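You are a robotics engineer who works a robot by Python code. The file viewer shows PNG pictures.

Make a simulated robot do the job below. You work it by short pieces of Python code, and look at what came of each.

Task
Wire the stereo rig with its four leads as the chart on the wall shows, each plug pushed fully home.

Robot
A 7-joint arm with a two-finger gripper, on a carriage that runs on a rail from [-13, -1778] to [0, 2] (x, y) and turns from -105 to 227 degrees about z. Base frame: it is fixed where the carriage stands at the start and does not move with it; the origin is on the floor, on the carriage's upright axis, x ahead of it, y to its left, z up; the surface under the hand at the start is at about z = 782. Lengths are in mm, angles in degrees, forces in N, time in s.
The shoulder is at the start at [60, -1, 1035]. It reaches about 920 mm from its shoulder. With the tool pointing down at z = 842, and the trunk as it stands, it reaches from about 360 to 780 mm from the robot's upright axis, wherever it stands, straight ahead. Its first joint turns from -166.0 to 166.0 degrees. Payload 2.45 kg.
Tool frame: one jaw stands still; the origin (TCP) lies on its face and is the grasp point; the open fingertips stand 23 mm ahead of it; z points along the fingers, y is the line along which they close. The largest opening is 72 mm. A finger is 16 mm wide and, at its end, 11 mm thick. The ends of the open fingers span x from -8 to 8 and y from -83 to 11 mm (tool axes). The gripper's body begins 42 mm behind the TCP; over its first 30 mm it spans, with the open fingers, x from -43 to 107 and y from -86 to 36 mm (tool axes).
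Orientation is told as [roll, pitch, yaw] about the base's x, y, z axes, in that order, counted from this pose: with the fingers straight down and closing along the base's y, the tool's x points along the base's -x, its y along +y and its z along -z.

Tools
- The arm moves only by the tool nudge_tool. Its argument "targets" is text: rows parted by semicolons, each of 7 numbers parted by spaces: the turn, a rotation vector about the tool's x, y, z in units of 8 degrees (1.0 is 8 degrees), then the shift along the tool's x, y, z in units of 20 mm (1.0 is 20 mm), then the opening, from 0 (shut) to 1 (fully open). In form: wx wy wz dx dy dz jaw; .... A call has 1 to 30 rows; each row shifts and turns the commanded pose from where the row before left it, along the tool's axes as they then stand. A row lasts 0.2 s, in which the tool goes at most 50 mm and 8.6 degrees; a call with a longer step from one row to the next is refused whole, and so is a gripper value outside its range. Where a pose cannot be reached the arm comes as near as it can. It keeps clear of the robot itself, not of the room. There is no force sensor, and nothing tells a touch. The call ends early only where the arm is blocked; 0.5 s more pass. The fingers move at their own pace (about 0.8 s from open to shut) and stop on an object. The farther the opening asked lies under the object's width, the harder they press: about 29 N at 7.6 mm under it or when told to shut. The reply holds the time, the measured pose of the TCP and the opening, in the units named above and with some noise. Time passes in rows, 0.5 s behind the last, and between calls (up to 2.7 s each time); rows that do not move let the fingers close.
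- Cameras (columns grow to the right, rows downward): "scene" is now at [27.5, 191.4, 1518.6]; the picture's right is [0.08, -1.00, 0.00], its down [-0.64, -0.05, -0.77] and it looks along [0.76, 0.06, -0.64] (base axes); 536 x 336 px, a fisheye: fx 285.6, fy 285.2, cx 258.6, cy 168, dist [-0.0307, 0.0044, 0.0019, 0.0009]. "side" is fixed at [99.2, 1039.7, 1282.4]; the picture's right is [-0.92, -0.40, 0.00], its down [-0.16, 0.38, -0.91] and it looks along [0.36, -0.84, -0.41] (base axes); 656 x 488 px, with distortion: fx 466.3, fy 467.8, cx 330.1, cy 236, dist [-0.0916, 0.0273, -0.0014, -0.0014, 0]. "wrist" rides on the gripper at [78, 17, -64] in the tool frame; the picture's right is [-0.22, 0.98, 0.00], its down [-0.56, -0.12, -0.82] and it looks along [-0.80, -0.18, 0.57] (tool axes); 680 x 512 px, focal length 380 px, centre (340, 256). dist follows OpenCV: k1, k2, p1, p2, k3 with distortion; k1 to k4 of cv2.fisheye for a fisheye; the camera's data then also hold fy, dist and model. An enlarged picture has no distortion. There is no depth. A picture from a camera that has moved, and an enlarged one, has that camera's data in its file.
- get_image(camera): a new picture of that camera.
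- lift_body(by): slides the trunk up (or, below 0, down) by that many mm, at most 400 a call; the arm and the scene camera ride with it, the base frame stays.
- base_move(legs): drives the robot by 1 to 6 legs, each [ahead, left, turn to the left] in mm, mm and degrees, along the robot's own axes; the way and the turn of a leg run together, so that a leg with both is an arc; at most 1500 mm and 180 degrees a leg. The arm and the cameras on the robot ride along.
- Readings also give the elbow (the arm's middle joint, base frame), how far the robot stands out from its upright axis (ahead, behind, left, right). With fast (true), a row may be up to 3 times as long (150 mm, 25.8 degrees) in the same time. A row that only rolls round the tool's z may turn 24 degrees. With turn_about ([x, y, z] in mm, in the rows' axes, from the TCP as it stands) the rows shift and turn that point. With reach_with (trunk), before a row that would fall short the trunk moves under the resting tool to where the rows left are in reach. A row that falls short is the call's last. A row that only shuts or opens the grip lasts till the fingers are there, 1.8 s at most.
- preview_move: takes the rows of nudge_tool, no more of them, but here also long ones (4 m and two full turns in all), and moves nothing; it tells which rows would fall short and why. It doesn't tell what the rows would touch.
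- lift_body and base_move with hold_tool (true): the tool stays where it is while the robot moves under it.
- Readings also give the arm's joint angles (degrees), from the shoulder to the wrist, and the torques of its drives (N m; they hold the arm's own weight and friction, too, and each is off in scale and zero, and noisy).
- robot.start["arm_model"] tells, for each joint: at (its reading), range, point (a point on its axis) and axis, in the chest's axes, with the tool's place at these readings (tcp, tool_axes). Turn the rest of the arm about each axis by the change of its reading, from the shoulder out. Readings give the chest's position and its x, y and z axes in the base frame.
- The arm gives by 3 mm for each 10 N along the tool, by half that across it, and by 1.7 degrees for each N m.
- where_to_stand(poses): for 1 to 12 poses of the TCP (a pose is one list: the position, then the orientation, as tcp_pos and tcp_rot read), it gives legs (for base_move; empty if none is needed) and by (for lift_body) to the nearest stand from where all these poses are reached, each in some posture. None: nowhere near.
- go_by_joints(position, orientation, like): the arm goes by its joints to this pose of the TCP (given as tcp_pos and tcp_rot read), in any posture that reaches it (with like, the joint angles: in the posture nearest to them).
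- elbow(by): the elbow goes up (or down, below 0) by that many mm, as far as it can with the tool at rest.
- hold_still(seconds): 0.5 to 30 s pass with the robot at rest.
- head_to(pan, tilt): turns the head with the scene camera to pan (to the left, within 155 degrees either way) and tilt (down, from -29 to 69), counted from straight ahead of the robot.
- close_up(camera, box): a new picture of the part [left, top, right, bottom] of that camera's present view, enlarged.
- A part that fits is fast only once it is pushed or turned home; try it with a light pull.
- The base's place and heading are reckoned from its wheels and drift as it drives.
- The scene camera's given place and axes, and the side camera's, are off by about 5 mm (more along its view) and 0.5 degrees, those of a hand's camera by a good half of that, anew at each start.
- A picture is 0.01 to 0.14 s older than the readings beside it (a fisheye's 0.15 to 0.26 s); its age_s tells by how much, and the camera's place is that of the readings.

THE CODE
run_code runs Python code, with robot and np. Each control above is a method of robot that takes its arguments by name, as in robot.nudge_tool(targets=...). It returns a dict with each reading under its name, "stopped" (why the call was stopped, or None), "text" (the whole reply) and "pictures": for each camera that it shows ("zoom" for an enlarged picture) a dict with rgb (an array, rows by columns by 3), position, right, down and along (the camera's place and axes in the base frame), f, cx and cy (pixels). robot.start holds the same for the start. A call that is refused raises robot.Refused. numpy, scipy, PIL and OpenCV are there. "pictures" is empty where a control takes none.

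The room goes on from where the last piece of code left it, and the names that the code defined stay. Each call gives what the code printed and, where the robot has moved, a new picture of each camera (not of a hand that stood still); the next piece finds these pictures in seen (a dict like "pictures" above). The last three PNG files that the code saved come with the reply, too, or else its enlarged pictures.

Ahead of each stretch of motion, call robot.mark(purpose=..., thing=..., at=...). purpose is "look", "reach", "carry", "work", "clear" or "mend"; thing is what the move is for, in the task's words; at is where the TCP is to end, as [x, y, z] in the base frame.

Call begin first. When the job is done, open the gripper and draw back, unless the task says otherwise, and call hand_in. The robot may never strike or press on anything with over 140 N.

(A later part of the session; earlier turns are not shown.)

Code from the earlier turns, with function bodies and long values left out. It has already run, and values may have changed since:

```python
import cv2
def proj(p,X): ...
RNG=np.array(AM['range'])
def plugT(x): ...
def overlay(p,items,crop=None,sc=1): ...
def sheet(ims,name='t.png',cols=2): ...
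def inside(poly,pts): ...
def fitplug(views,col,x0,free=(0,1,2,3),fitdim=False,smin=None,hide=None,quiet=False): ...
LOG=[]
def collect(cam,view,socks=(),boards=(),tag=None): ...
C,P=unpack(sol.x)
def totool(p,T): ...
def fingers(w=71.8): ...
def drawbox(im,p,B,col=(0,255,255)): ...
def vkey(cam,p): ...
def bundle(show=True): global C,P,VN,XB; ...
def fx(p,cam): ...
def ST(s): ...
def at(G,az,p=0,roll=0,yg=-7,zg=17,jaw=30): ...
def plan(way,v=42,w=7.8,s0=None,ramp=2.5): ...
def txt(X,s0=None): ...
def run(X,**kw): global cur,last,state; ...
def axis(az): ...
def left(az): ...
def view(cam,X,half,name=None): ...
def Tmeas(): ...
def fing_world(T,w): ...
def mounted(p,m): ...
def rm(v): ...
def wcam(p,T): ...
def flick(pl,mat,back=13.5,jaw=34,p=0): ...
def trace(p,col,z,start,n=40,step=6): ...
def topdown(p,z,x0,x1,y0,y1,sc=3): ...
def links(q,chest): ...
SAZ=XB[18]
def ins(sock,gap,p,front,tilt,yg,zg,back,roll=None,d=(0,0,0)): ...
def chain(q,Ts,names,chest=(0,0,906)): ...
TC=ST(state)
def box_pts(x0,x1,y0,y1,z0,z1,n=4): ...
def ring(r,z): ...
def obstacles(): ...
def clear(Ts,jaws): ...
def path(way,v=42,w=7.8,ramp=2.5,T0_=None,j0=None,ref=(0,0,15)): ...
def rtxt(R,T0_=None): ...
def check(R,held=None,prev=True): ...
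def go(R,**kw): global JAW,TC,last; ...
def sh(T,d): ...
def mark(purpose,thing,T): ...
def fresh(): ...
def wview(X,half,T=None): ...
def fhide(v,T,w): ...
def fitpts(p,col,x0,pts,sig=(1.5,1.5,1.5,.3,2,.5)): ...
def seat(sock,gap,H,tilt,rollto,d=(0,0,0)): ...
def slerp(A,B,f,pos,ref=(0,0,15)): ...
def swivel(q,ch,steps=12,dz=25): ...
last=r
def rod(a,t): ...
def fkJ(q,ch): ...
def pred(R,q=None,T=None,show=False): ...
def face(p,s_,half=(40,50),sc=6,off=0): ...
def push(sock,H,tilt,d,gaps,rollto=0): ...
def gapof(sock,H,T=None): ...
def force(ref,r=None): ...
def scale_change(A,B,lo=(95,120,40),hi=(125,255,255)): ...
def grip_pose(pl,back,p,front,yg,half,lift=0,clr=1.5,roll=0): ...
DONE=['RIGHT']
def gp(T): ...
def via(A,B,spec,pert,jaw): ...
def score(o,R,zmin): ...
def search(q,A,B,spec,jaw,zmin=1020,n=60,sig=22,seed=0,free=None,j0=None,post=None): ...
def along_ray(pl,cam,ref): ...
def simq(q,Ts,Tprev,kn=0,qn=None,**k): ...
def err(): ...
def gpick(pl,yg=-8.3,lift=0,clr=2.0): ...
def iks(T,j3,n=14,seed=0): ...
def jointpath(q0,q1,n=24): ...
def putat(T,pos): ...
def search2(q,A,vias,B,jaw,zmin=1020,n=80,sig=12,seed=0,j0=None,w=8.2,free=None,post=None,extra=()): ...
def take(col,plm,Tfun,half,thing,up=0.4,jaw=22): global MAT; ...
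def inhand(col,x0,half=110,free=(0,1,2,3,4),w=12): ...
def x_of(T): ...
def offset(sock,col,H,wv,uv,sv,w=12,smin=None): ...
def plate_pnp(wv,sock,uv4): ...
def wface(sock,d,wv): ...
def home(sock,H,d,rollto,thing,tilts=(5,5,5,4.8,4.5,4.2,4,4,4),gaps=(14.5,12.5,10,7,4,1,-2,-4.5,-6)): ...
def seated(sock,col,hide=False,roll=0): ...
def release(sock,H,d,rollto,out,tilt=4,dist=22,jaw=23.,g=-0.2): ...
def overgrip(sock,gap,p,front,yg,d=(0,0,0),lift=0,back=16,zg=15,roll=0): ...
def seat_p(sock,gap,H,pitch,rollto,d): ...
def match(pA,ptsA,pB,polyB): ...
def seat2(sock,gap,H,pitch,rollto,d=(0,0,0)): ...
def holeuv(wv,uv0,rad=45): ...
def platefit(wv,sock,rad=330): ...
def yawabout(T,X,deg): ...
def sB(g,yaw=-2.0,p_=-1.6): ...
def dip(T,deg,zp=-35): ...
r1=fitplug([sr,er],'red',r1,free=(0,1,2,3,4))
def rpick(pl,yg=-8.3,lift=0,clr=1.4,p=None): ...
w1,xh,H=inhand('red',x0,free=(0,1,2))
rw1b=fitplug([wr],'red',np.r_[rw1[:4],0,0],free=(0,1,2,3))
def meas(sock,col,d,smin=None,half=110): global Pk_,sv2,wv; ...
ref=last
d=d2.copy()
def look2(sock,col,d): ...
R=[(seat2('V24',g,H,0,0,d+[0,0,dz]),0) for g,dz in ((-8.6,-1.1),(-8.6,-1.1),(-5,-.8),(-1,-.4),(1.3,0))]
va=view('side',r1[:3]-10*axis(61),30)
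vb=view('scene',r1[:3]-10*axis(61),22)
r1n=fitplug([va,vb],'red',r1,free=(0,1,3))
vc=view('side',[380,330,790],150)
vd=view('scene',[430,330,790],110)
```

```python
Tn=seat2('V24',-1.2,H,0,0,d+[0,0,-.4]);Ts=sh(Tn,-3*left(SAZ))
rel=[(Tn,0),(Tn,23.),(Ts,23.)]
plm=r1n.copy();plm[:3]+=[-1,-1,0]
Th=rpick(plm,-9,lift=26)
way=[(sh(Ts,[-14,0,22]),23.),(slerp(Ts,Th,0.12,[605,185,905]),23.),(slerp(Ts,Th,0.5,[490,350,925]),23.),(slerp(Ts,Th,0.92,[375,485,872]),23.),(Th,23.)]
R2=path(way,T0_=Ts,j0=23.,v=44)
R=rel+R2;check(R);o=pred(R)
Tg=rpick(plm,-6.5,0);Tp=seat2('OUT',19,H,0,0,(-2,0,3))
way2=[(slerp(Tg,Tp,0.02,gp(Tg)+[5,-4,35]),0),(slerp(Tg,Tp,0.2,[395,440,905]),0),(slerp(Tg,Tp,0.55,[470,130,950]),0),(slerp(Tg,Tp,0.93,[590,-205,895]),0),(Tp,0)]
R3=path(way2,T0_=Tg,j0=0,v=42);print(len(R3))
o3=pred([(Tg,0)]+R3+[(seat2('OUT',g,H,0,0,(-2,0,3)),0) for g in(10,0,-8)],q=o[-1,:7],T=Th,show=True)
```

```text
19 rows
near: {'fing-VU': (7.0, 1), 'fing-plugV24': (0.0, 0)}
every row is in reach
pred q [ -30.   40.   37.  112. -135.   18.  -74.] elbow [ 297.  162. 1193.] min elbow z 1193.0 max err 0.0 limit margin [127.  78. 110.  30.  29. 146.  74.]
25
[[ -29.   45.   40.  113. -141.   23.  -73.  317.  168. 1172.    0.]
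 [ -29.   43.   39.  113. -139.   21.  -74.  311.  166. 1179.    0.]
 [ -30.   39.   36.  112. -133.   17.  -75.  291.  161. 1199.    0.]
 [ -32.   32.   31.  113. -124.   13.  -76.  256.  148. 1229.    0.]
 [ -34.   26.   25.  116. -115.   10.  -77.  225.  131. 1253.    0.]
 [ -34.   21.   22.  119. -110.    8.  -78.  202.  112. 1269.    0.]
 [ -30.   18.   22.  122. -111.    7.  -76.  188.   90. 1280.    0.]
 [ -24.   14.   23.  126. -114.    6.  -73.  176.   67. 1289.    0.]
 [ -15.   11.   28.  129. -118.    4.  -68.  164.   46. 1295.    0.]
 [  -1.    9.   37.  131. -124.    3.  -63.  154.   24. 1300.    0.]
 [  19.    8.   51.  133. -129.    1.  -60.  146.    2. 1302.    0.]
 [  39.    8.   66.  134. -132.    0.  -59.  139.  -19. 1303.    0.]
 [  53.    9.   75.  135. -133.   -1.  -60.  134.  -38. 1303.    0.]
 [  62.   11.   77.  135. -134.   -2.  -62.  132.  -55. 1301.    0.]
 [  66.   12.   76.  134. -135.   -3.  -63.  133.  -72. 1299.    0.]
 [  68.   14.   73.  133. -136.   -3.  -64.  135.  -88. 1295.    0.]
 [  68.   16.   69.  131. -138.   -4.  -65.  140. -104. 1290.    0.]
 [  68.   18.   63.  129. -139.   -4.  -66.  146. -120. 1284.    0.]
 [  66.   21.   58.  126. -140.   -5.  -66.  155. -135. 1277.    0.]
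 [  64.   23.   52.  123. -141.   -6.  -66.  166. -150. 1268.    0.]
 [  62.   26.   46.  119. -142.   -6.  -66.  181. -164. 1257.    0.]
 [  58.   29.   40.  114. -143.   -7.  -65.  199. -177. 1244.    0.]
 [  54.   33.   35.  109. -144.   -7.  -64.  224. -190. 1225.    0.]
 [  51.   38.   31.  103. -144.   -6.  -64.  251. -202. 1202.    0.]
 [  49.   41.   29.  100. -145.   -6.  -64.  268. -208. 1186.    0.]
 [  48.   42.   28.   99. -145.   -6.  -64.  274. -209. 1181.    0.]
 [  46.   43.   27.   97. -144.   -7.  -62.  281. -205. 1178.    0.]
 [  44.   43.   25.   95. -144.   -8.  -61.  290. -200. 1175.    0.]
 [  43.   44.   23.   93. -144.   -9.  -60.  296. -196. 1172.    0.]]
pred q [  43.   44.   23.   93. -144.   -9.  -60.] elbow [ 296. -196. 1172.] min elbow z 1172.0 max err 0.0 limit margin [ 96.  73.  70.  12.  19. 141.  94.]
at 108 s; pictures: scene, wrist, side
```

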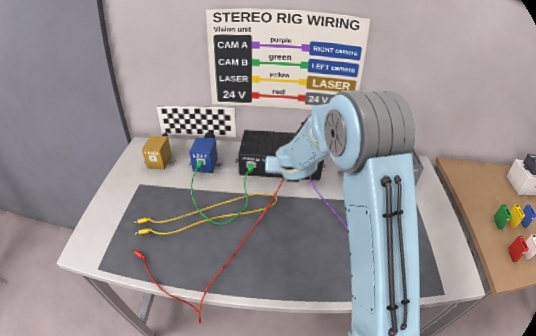

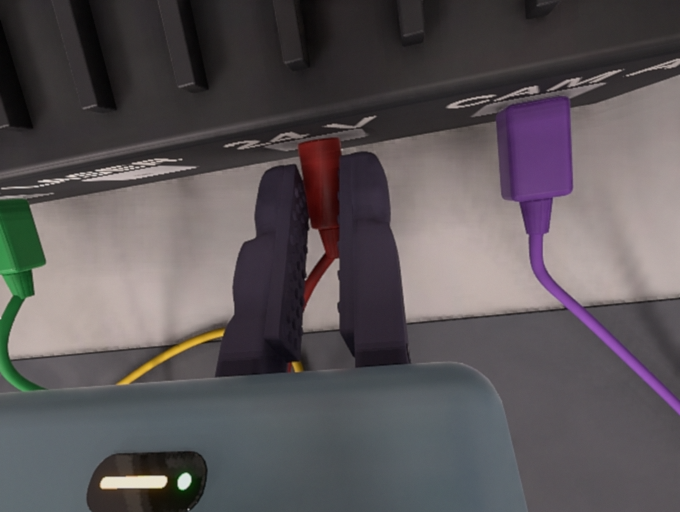

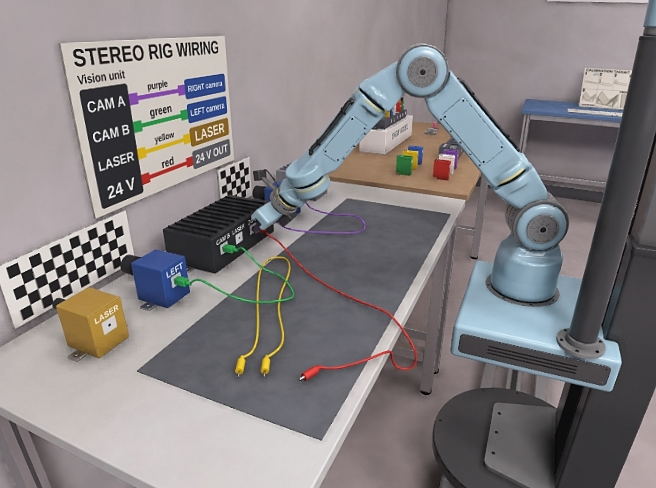

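```python
mark('clear','red lead, first plug',R[4][0]);go(R[:3])
mark('reach','red lead, second plug',Th);go(R[3:]);fresh()
Tm=Tmeas();wr=wview(plm[:3]-8*axis(plm[3]),110,Tm)
rw=fitplug([wr],'red',np.r_[plm[:4],0,0],free=(0,1,2,3),hide=[fhide(wr,Tm,23)])
sheet([overlay(wr,[('red',rw)]),seated('V24','red')])
```

```text
3 rows; t 109.2 stopped None | cmd [667.01 136.89 844.78] 
  err [2.49 2.21 0.42] [-0.   -0.2   0.11] grip 22.3 q [-15.4, 36.6, 1.2, 104.8, -110.1, 14.6, -64.8] 
  tau [0.81, -21.78, 0.8, -7.12, -0.31, 0.11, 0.17] chest 904.0
   ["joints allow a turn about the tool's z of: [310.0, -170.0]"]
16 rows; t 112.9 stopped None | cmd [361.37 506.39 830.98] 
  err [3.13 3.11 0.32] [-0.12 -0.03 -0.28] grip 22.3 q [-30.9, 40.1, 36.2, 112.1, -134.8, 17.6, -73.7] 
  tau [1.13, -20.29, 4.46, -5.38, -0.28, 0.06, 0.21] chest 904.0
   ["joints allow a turn about the tool's z of: [340.0, -130.0]"]
red [364.45 534.12 788.82  67.55   0.     0.  ]  med res 0.03
V24 gap -0.59 dz -0.04 pitch -0.1
at 113 s; pictures: scene, wrist, side, t.png
```

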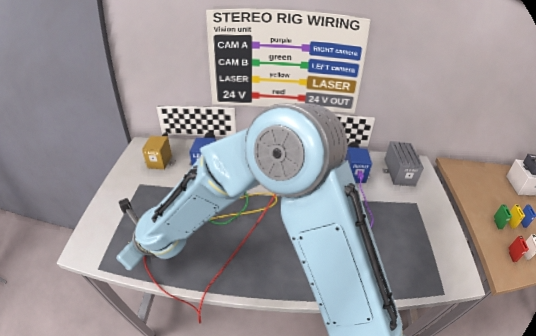

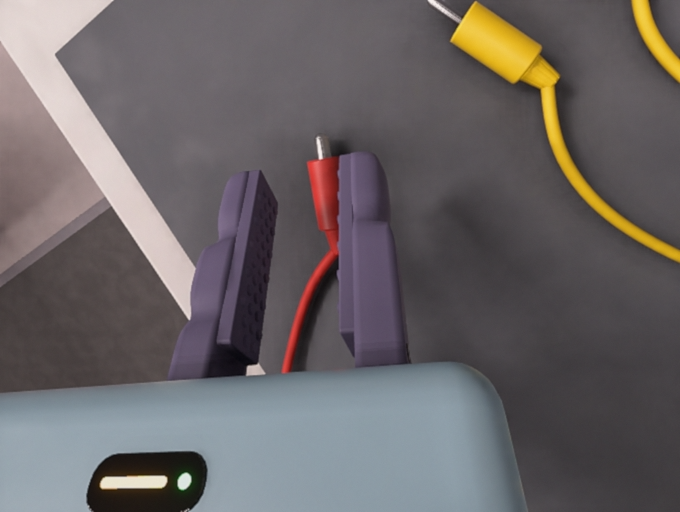

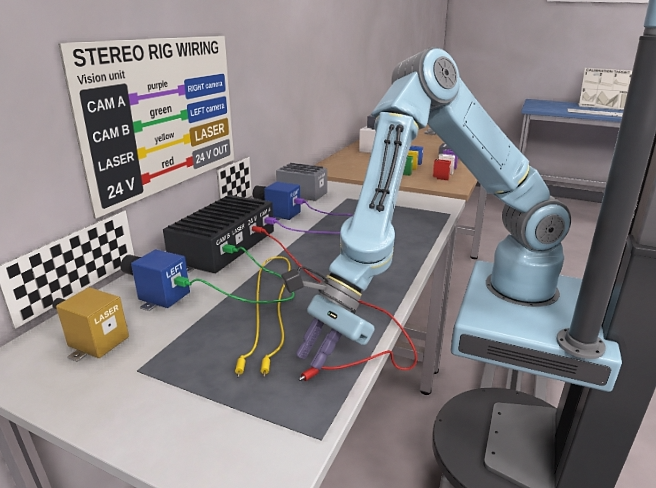

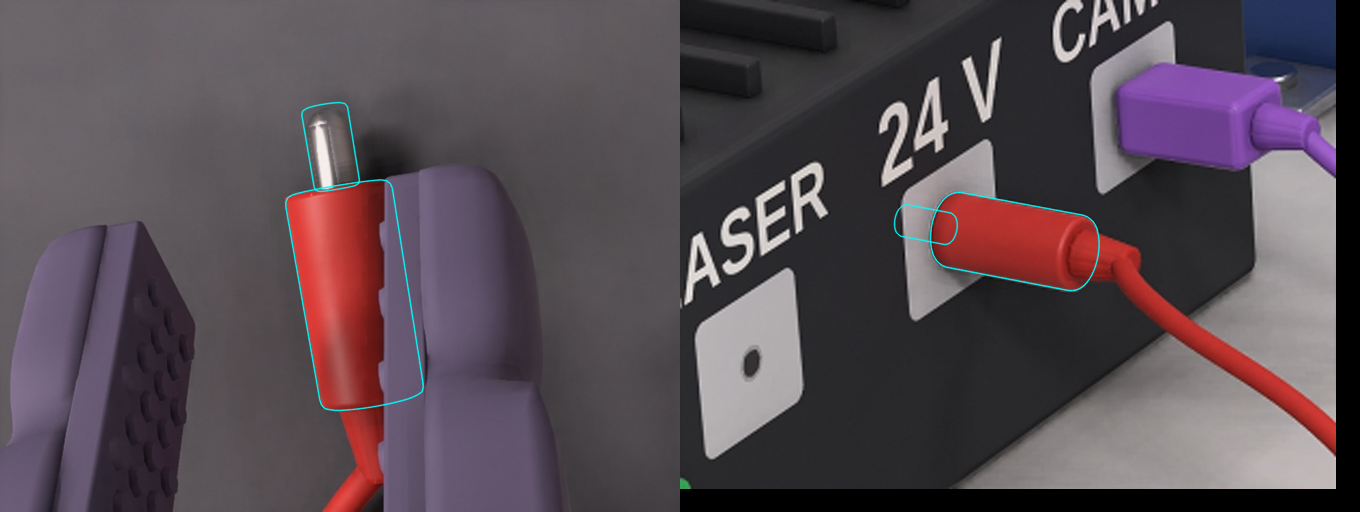

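```python
rw_=rw.copy();rw_[:3]+=err()-[2.2,1.8,0.1]
take('red',rw_,lambda pl,l:rpick(pl,-8.3 if l==0 else -9,lift=l),6.5,'red lead, second plug',up=-0.4)
Tm=Tmeas();x0=rw.copy();x0[3]=np.degrees(np.arctan2(Tm[1,0],Tm[0,0]))
w1,xh,H=inhand('red',x0,free=(0,1,2));print(H.round(2))
sv=view('side',rw[:3],40)
sheet([overlay(w1,[('red',xh)]),sv['rgb']])
```

```text
6 rows; t 114.9 stopped None | cmd [359.67 504.35 805.49] 
  err [ 2.53  3.05 -0.09] [-0.06  0.11 -0.18] grip 11.7 q [-28.8, 44.3, 39.4, 113.4, -141.4, 22.9, -72.4] 
  tau [0.46, -20.28, 5.02, -5.57, -0.21, 0.12, 0.12] chest 904.0
   ["joints allow a turn about the tool's z of: [330.0, -130.0]"]
red [366.73 533.29 789.99  67.3    0.     0.  ]  med res 0.05
[[ 0.73  0.    0.68  8.29]
 [ 0.   -1.   -0.   -5.77]
 [ 0.68  0.   -0.73 28.75]
 [ 0.    0.    0.    1.  ]]
at 115 s; pictures: scene, wrist, side, t.png
```

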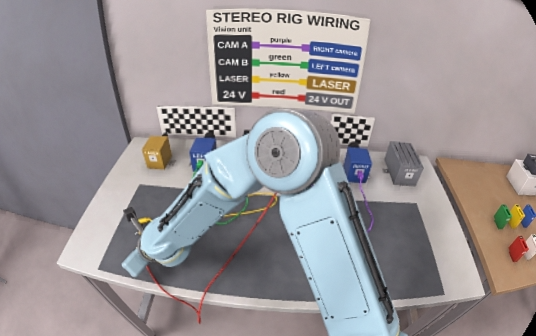

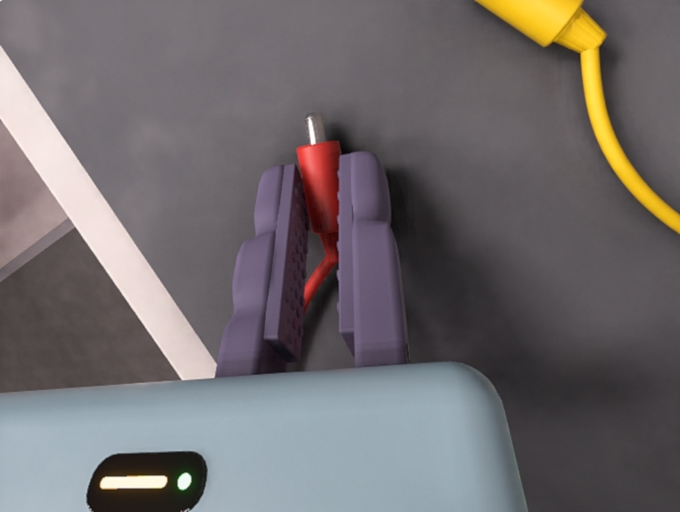

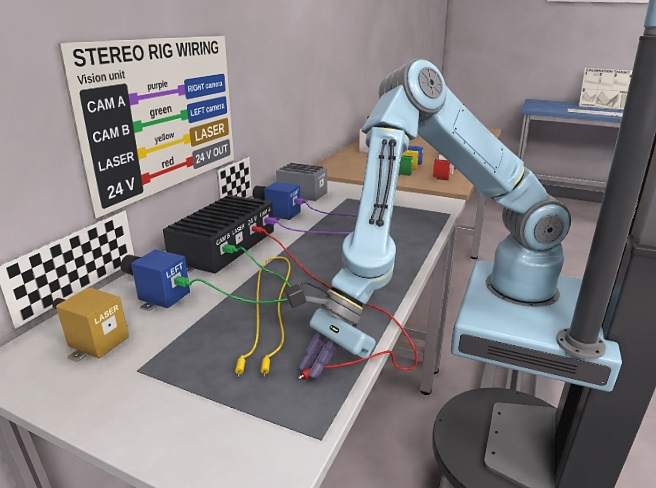

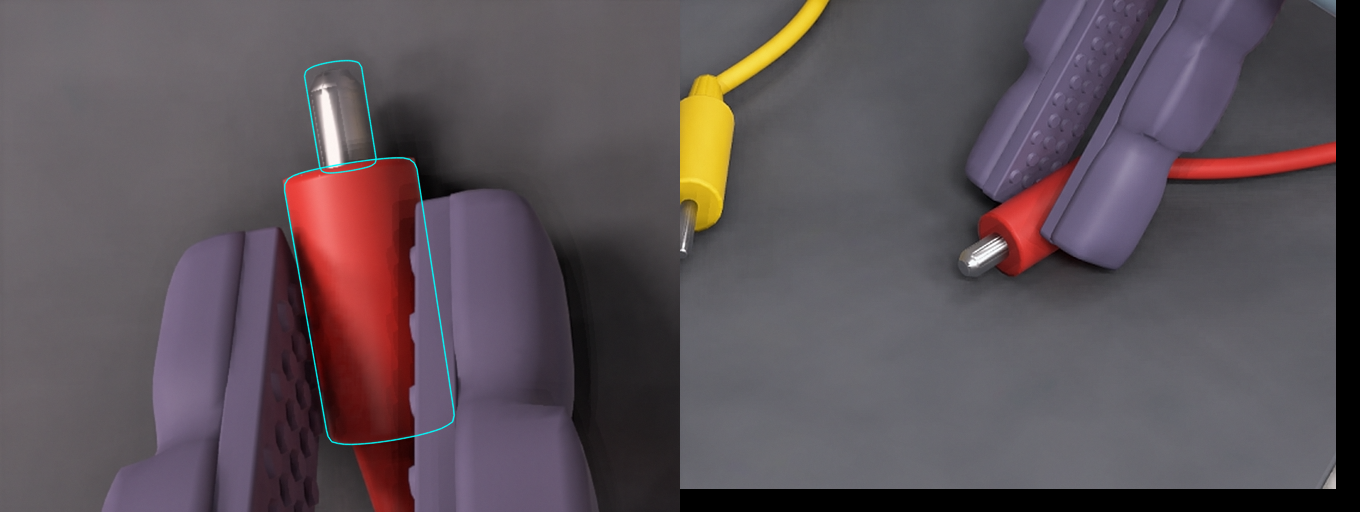

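```python
Tg=TC.copy();Tp=seat2('OUT',19,H,0,0,(-2,0,3))
way2=[(slerp(Tg,Tp,0.02,gp(Tg)+[6,-4,35]),0),(slerp(Tg,Tp,0.2,[420,430,890]),0),(slerp(Tg,Tp,0.58,[540,130,920]),0),(slerp(Tg,Tp,0.95,[612,-205,885]),0),(Tp,0)]
R=path(way2,v=42);check(R,12)
o3=pred(R+[(seat2('OUT',g,H,0,0,(-2,0,3)),0) for g in(10,0,-8)],show=True);print(RNG)
```

```text
25 rows
near: {'fing-table': (10.0, 0)}
every row is in reach
[[ -29.   43.   39.  113. -140.   22.  -73.  309.  166. 1180.    0.]
 [ -30.   39.   36.  113. -134.   18.  -73.  290.  161. 1199.    0.]
 [ -31.   33.   32.  114. -127.   13.  -74.  264.  147. 1225.    0.]
 [ -30.   29.   29.  115. -122.   11.  -74.  246.  129. 1243.    0.]
 [ -27.   26.   27.  117. -120.   10.  -73.  235.  110. 1255.    0.]
 [ -22.   23.   28.  120. -121.    9.  -71.  230.   90. 1263.    0.]
 [ -17.   21.   30.  122. -123.    9.  -69.  226.   69. 1270.    0.]
 [ -10.   20.   32.  124. -126.    8.  -67.  222.   49. 1275.    0.]
 [  -3.   19.   35.  125. -128.    7.  -65.  219.   29. 1278.    0.]
 [   5.   18.   37.  126. -131.    6.  -64.  216.   10. 1280.    0.]
 [  13.   18.   40.  126. -133.    5.  -63.  213.   -9. 1282.    0.]
 [  20.   18.   43.  127. -134.    4.  -63.  211.  -27. 1282.    0.]
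 [  27.   18.   45.  127. -136.    3.  -63.  209.  -44. 1281.    0.]
 [  33.   19.   46.  126. -137.    2.  -63.  207.  -62. 1279.    0.]
 [  38.   20.   47.  126. -138.    1.  -63.  205.  -79. 1277.    0.]
 [  43.   21.   47.  125. -139.    1.  -64.  203.  -96. 1273.    0.]
 [  47.   22.   47.  124. -139.   -0.  -65.  203. -112. 1269.    0.]
 [  50.   24.   45.  122. -140.   -1.  -65.  203. -127. 1264.    0.]
 [  51.   26.   43.  120. -140.   -2.  -66.  205. -141. 1258.    0.]
 [  52.   28.   40.  117. -141.   -4.  -66.  210. -155. 1250.    0.]
 [  52.   30.   36.  113. -141.   -5.  -65.  219. -168. 1240.    0.]
 [  51.   33.   32.  108. -141.   -7.  -65.  234. -180. 1225.    0.]
 [  49.   38.   29.  103. -142.   -6.  -65.  256. -196. 1203.    0.]
 [  48.   41.   28.  100. -143.   -6.  -65.  270. -205. 1187.    0.]
 [  47.   42.   28.   99. -143.   -6.  -65.  274. -207. 1182.    0.]
 [  46.   43.   26.   97. -142.   -7.  -64.  282. -203. 1179.    0.]
 [  44.   43.   24.   95. -142.   -8.  -63.  290. -198. 1176.    0.]
 [  42.   44.   22.   94. -142.  -10.  -62.  297. -194. 1173.    0.]]
pred q [  42.   44.   22.   94. -142.  -10.  -62.] elbow [ 297. -194. 1173.] min elbow z 1173.0 max err 0.0 limit margin [112.  74. 100.  20.  21. 142.  98.]
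[[-164.  164.]
 [ -84.  118.]
 [-147.  147.]
 [   2.  147.]
 [-164.  164.]
 [-164.  164.]
 [-172.  172.]]
at 115 s; pictures: scene, wrist, side
```

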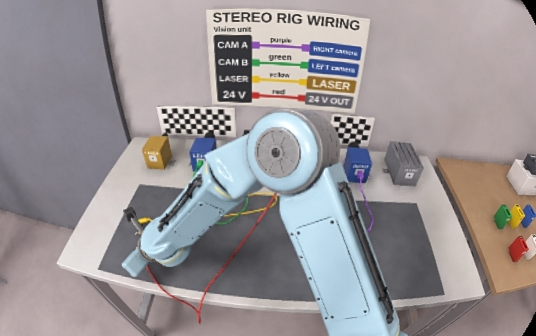

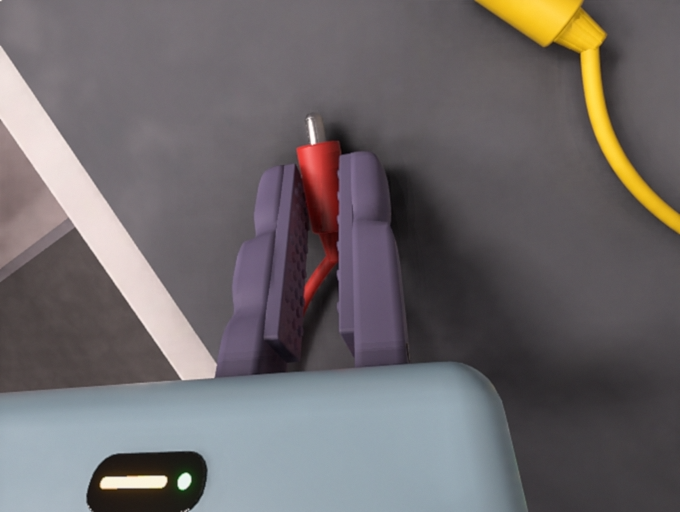

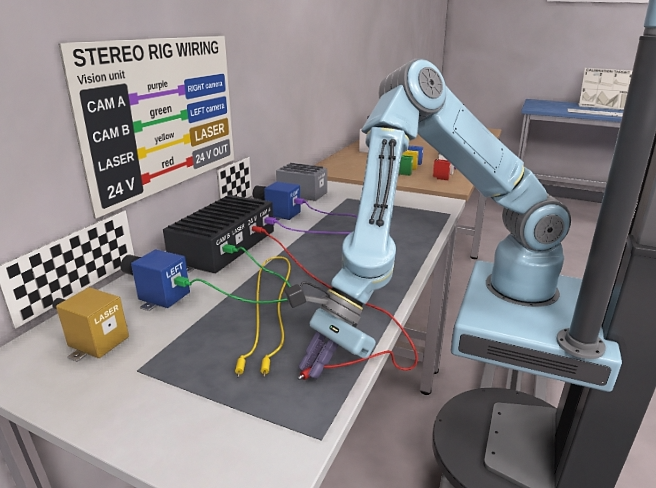

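```python
mark('carry','red lead, second plug',Tp);go(R);fresh()
Tm=Tmeas();Q=Tm@H;d=np.array([-2,0,3.])
sv2=view('side',P['OUT']-[10,0,0],12)
wv=wview(P['OUT']-[12,0,0],110,TC)
sheet([overlay(wv,[('red',TC@H)]),overlay(sv2,[('red',Q)]),view('scene',P['OUT']-[10,0,0],25)['rgb'],wface('OUT',d,wv)])
```

```text
25 rows; t 120.3 stopped None | cmd [ 646.24 -260.05  844.9 ] 
  err [1.26 4.65 0.6 ] [-0.22 -0.1   0.2 ] grip 11.7 q [46.6, 41.9, 26.7, 99.1, -137.7, -6.3, -69.8] 
  tau [-0.03, -22.42, 3.23, -6.67, -0.05, 0.22, 0.11] chest 904.0
   ["joints allow a turn about the tool's z of: [270.0, -120.0]"]
at 121 s; pictures: scene, wrist, side, t.png
```

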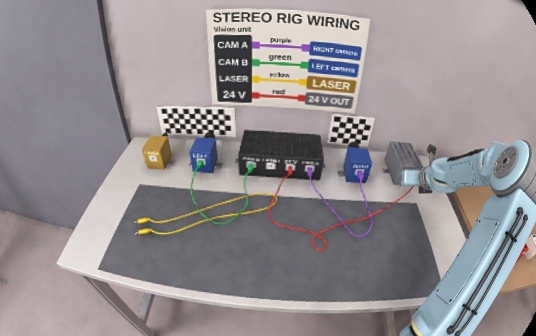

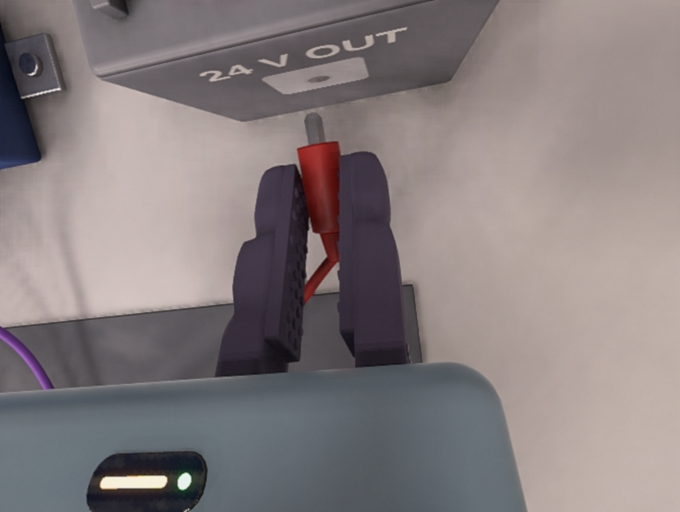

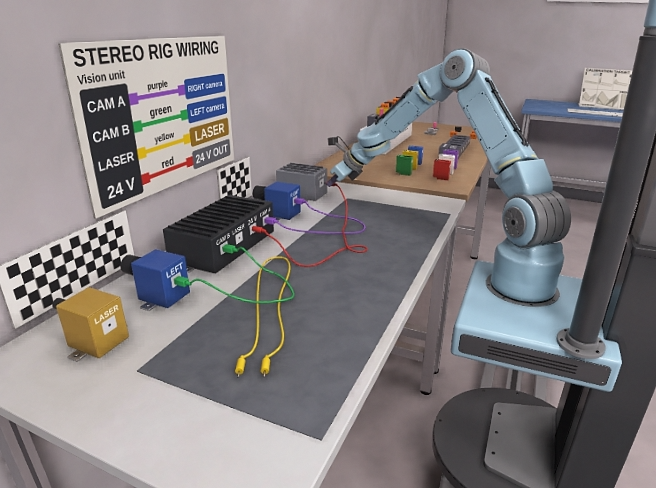

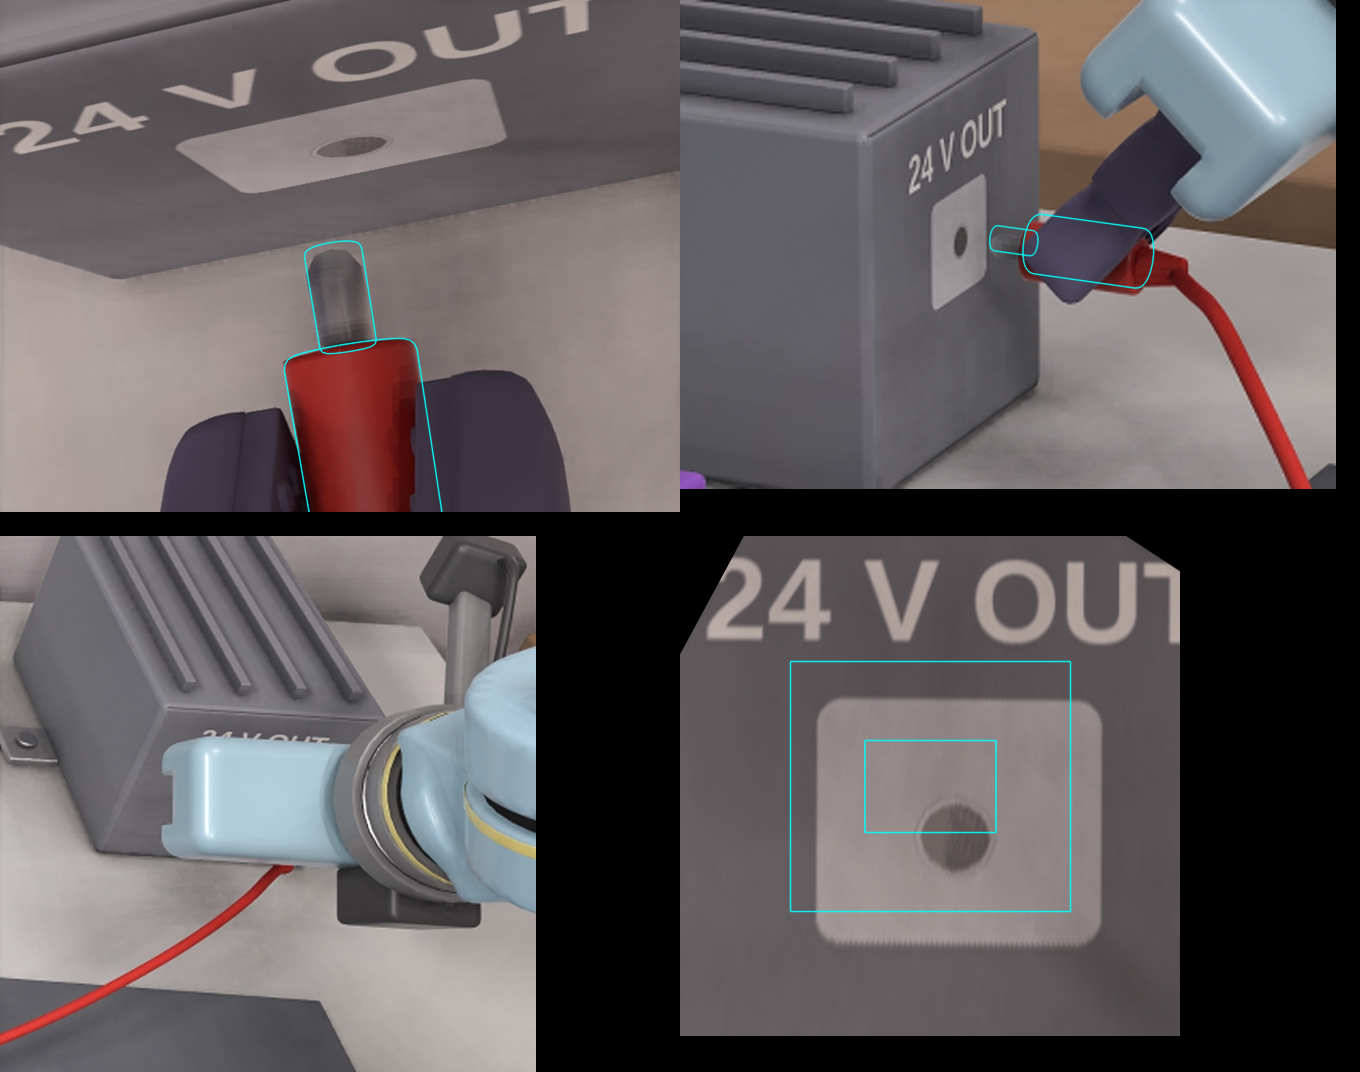

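```python
d,xs=offset('OUT','red',H,wv,(350.5,146.5),sv2)
im=overlay(sv2,[('red',xs)]);c=proj(sv2,P['OUT']);print(c);cv2.circle(im,tuple(np.round(c).astype(int)),1,(0,255,0),-1)
sheet([cv2.resize(im[170:330,230:500],None,fx=2.5,fy=2.5,interpolation=cv2.INTER_CUBIC),wface('OUT',d,wv)])
```

```text
red [ 673.18 -247.9   829.27   -0.51    0.      0.  ]  med res 0.05
socket in commanded frame minus P [-2.86 -3.02  1.47] miss 0.02
[280.1  241.47]
at 121 s; pictures: t.png
```

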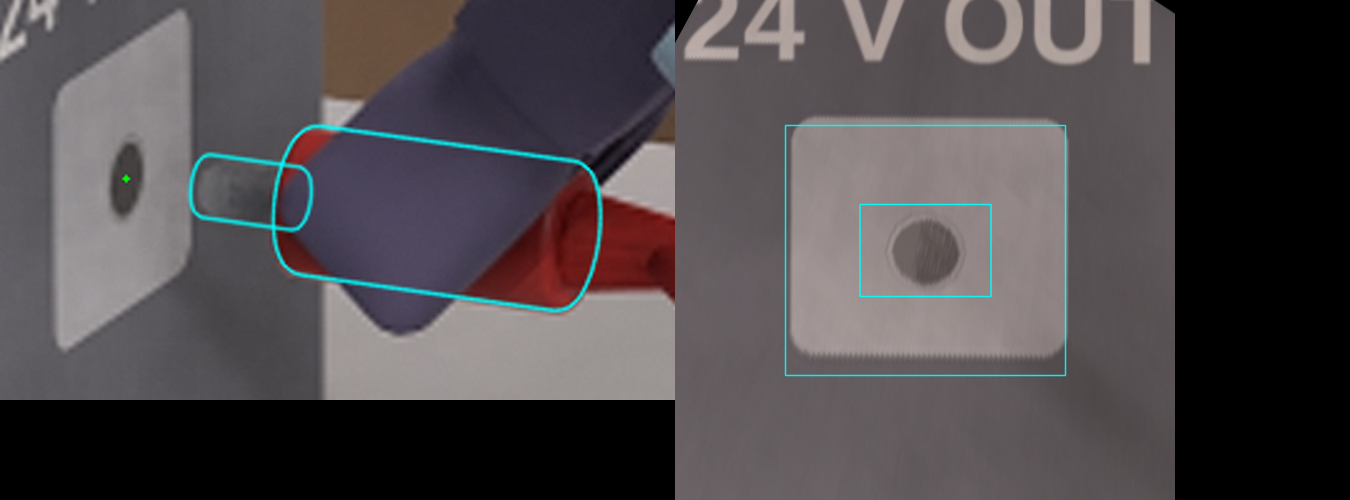

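```python
T1=seat2('OUT',13,H,0,0,d);R=path([(T1,0)],v=8,ramp=1.5)
mark('carry','red lead, second plug',T1);go(R);fresh()
def meas1(sock,col,d):
    global wv,sv2
    wv=wview(P[sock]+d-[6,0,0],60,TC);sv2=view('side',P[sock]-[10,0,0],12)
    iw=overlay(wv,[(col,TC@H)]);Q=TC@H
    for t in np.arange(0,30,1.): cv2.circle(iw,tuple(np.round(proj(wv,Q[:3,3]+t*axis(SAZ))).astype(int)),1,(255,0,255),-1)
    print('expected hole uv',proj(wv,P[sock]+d))
    sheet([cv2.convertScaleAbs(iw,alpha=1.3),sv2['rgb']])
meas1('OUT','red',d)
```

```text
3 rows; t 121.5 stopped None | cmd [ 651.38 -263.13  843.37] 
  err [ 2.62  2.23 -0.67] [-0.22 -0.1   0.2 ] grip 11.7 q [46.2, 42.6, 25.8, 97.8, -137.6, -7.2, -69.6] 
  tau [0.67, -22.42, 4.19, -6.47, 0.03, 0.22, 0.07] chest 904.0
   ["joints allow a turn about the tool's z of: [270.0, -120.0]"]
expected hole uv [318.7  135.93]
at 122 s; pictures: scene, wrist, side, t.png
```

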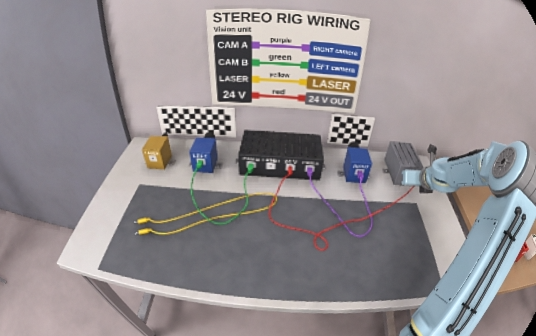

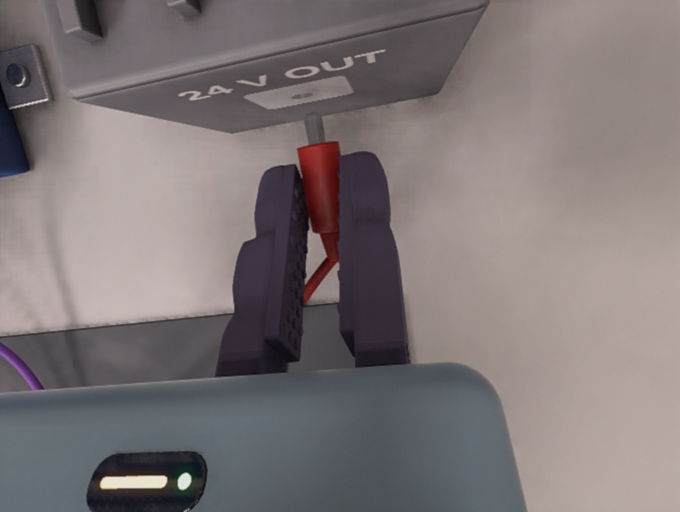

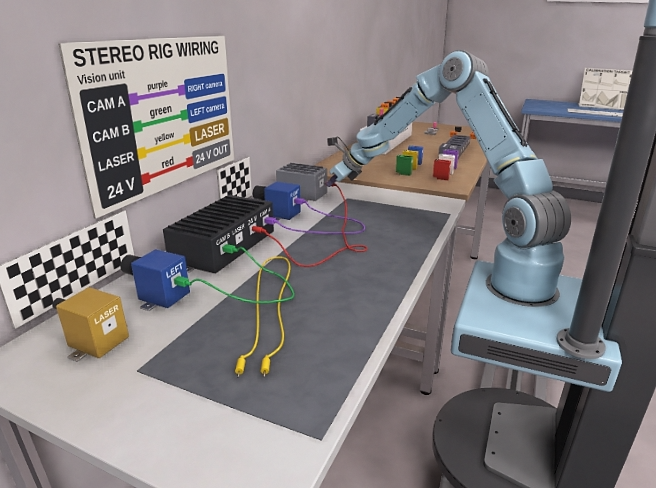

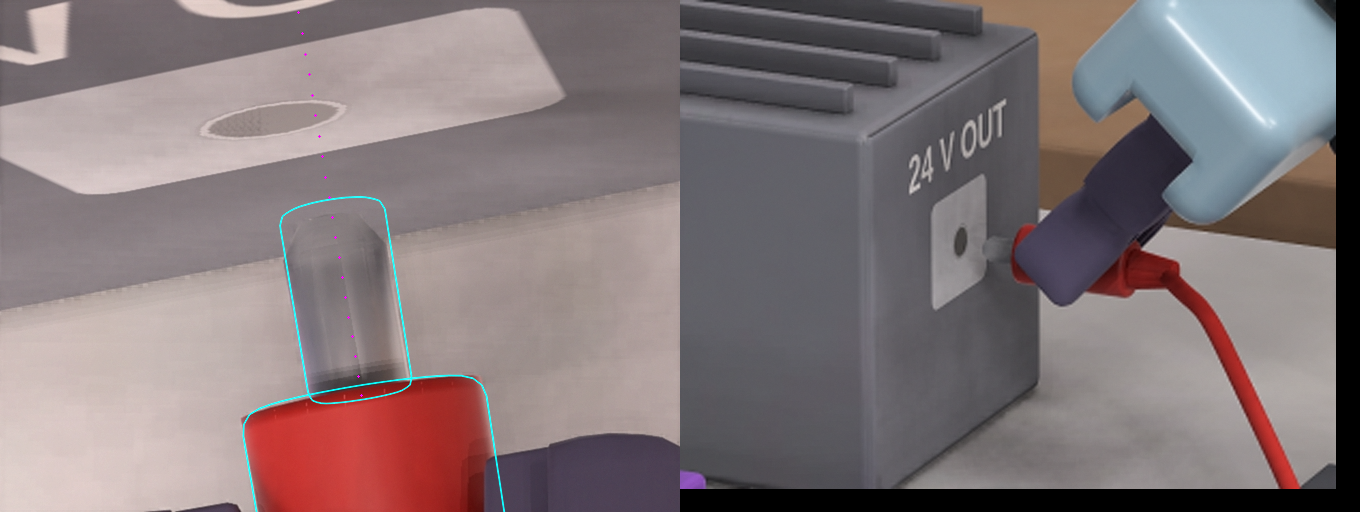

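```python
d2,xs=offset('OUT','red',H,wv,(273.5,119.5),sv2);print(d,'->',d2, 'in measured frame',d2+err())
im=overlay(sv2,[('red',xs)]);c=proj(sv2,P['OUT']);cv2.circle(im,tuple(np.round(c).astype(int)),1,(0,255,0),-1)
sheet([cv2.resize(im[170:330,230:500],None,fx=2.5,fy=2.5,interpolation=cv2.INTER_CUBIC)],cols=1)
print(LOG[-2][0]['tcp_pos'],LOG[-1][0]['tcp_pos'])
for i in range(3):
    r=robot.get_image(camera='wrist');print({k:r[k] for k in r if k not in('pictures','text')})
```

```text
red [ 679.66 -258.61  824.58   -0.51    0.      0.  ]  med res 0.08
socket in commanded frame minus P [-1.87 -1.07  2.6 ] miss 0.22
[-2.86 -3.02  1.47] -> [-1.87 -1.07  2.6 ] in measured frame [0.75 1.15 1.92]
[647.5, -255.4, 845.5] [654.0, -260.9, 842.7]
{'stopped': None, 'taken': ''}
{'stopped': None, 'taken': ''}
{'stopped': None, 'taken': ''}
at 122 s; pictures: t.png
```

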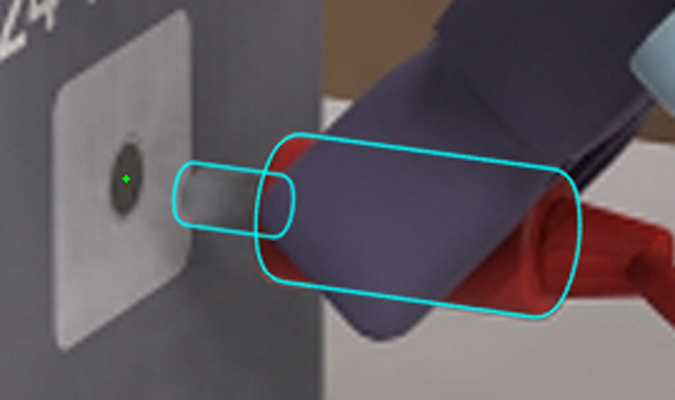

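```python
d=d2.copy();T1=seat2('OUT',11,H,0,0,d);R=path([(T1,0)],v=8,ramp=1.5)
go(R);fresh();meas1('OUT','red',d)
```

```text
2 rows; t 122.4 stopped None | cmd [ 654.37 -261.19  844.5 ] 
  err [ 1.83  0.69 -0.3 ] [-0.22 -0.1   0.2 ] grip 11.7 q [45.6, 42.6, 25.2, 97.3, -137.4, -7.6, -69.2] 
  tau [0.74, -22.38, 3.89, -7.14, 0.06, 0.28, 0.07] chest 904.0
   ["joints allow a turn about the tool's z of: [260.0, -120.0]"]
expected hole uv [319.76 136.92]
at 123 s; pictures: scene, wrist, side, t.png
```

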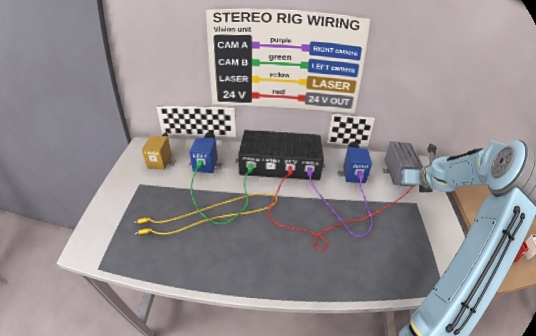

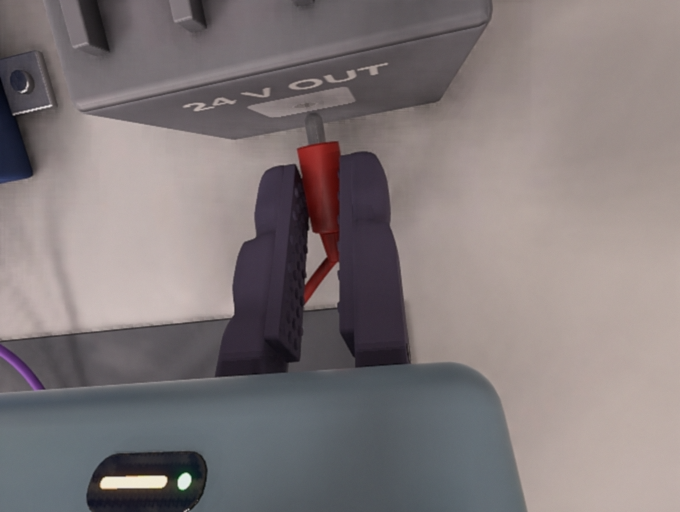

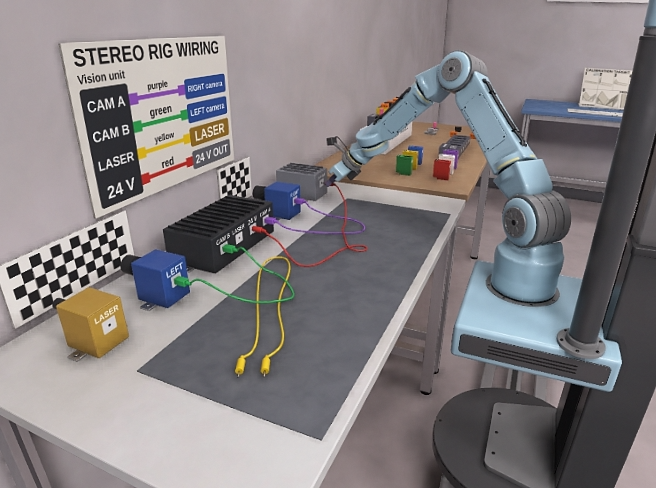

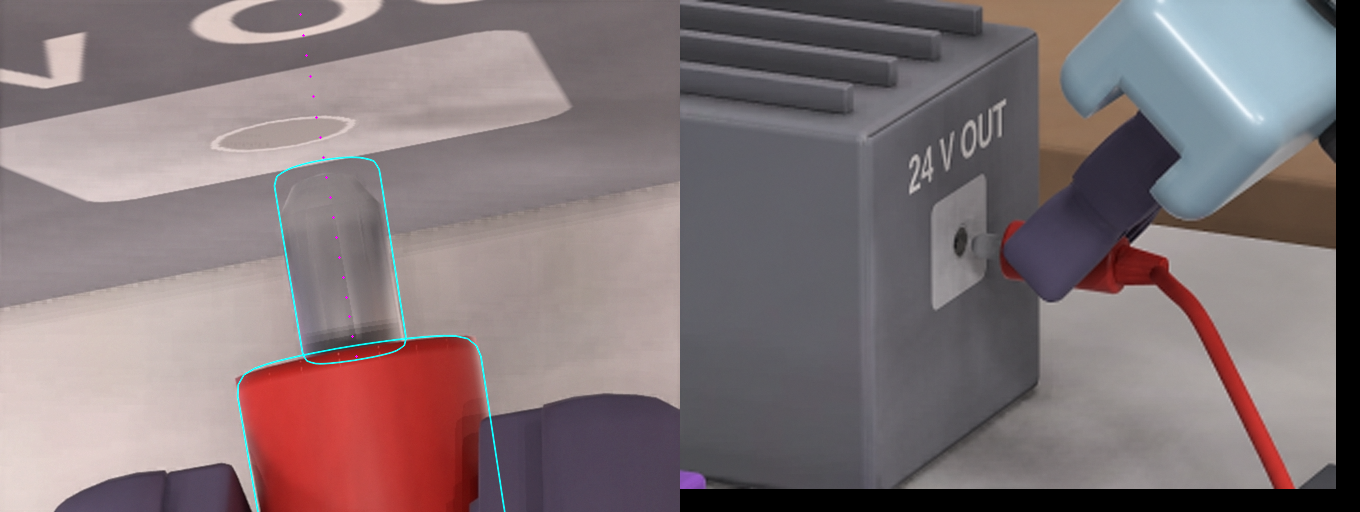

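```python
d2,xs=offset('OUT','red',H,wv,(283.5,133.5),sv2);print(d,'->',d2, 'in measured frame',d2+err())
ref=last;d=d2+[0,0.2,0]
R=[(seat2('OUT',10.8,H,0,0,d),0)]+[(seat2('OUT',g,H,0,0,d),0) for g in (9.5,7,4.5,2.5)]
if abs(d2[2]-2.6)<1.2 and abs(d2[1]-0.5)<1:
    mark('work','red lead, second plug',seat2('OUT',0,H,0,0,d));go(R);fresh()
    print(force(ref).round(1),gapof('OUT',H));look2('OUT','red',d)
```

```text
red [ 681.88 -257.34  825.57   -0.51    0.      0.  ]  med res 0.08
socket in commanded frame minus P [-1.45  0.67  3.14] miss 0.09
[-1.87 -1.07  2.6 ] -> [-1.45  0.67  3.14] in measured frame [0.39 1.36 2.83]
5 rows; t 123.8 stopped None | cmd [ 663.29 -259.33  845.04] 
  err [-2.89  0.23 -0.84] [-0.22  0.2   0.01] grip 11.7 q [43.6, 42.7, 23.2, 96.0, -137.0, -8.7, -67.9] 
  tau [-1.81, -23.6, 5.45, -8.55, 0.27, 0.35, 0.18] chest 903.5
   ["joints allow a turn about the tool's z of: [260.0, -120.0]"]
[4.4 1.7 1.5] [6.9  1.   2.18]
OUT gap 5.36 dz 0.09 pitch -0.6
at 124 s; pictures: scene, wrist, side, t.png
```

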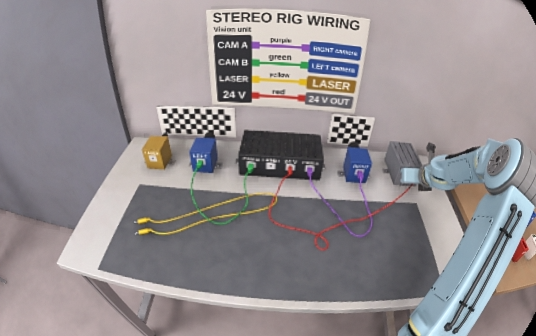

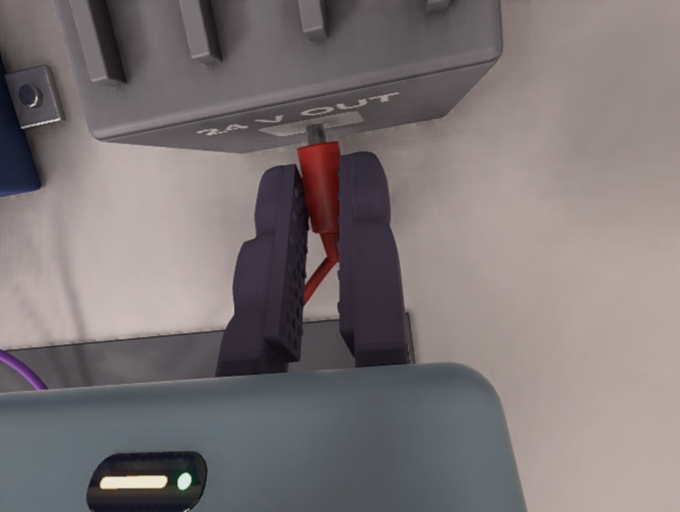

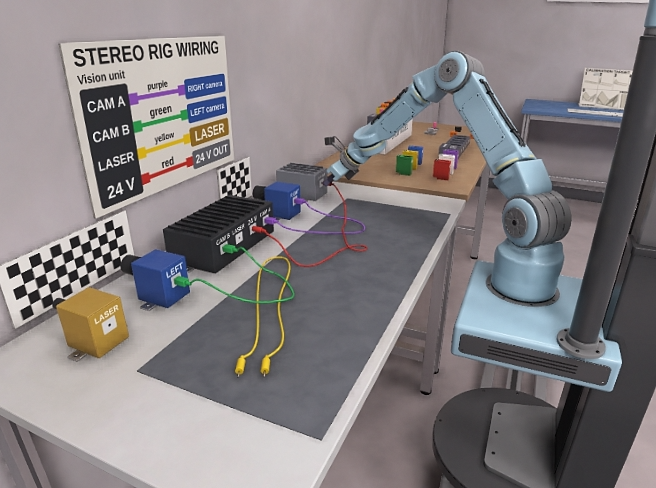

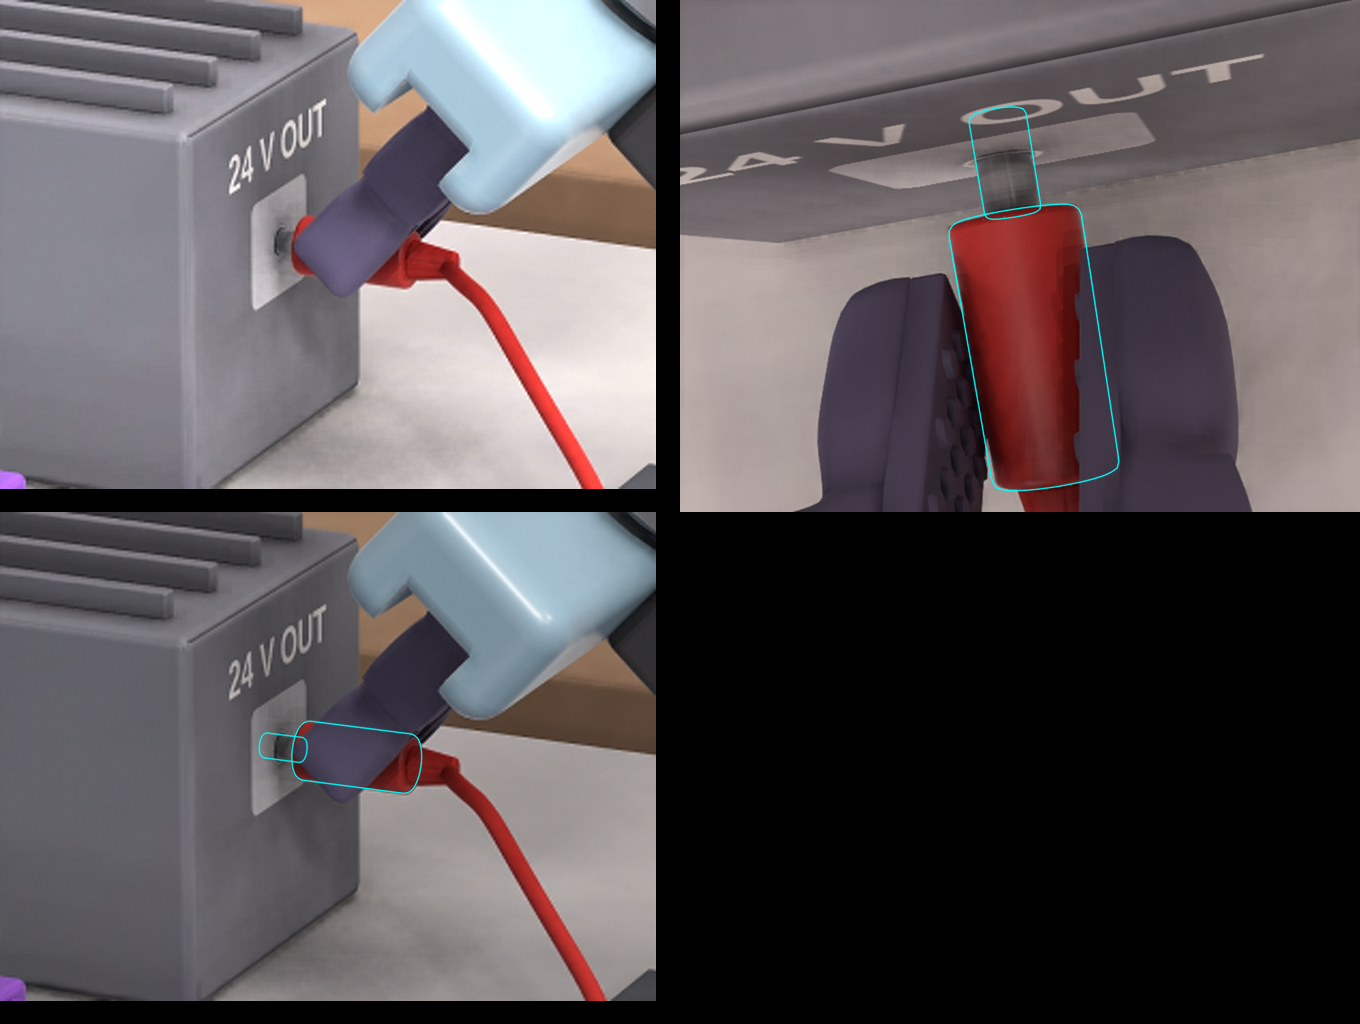

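```python
R=[(seat2('OUT',g,H,0,0,d+[0,0,dz]),0) for g,dz in ((0,-.2),(-3,-.4),(-6,-.7),(-8.3,-.9))]
go(R);fresh()
print(force(ref).round(1),gapof('OUT',H));look2('OUT','red',d)
```

```text
4 rows; t 124.8 stopped None | cmd [ 674.09 -259.43  844.14] 
  err [-7.69  1.23 -0.24] [-0.22  0.5   0.11] grip 11.7 q [41.5, 43.0, 20.8, 94.4, -136.6, -10.4, -66.4] 
  tau [-5.23, -23.16, 7.13, -12.69, 0.59, 1.24, 0.16] chest 903.8
   ["joints allow a turn about the tool's z of: [260.0, -130.0]"]
[19.9  0.1 -1.2] [1.   2.   1.75]
OUT gap -0.53 dz 0.12 pitch -0.5
at 125 s; pictures: scene, wrist, side, t.png
```

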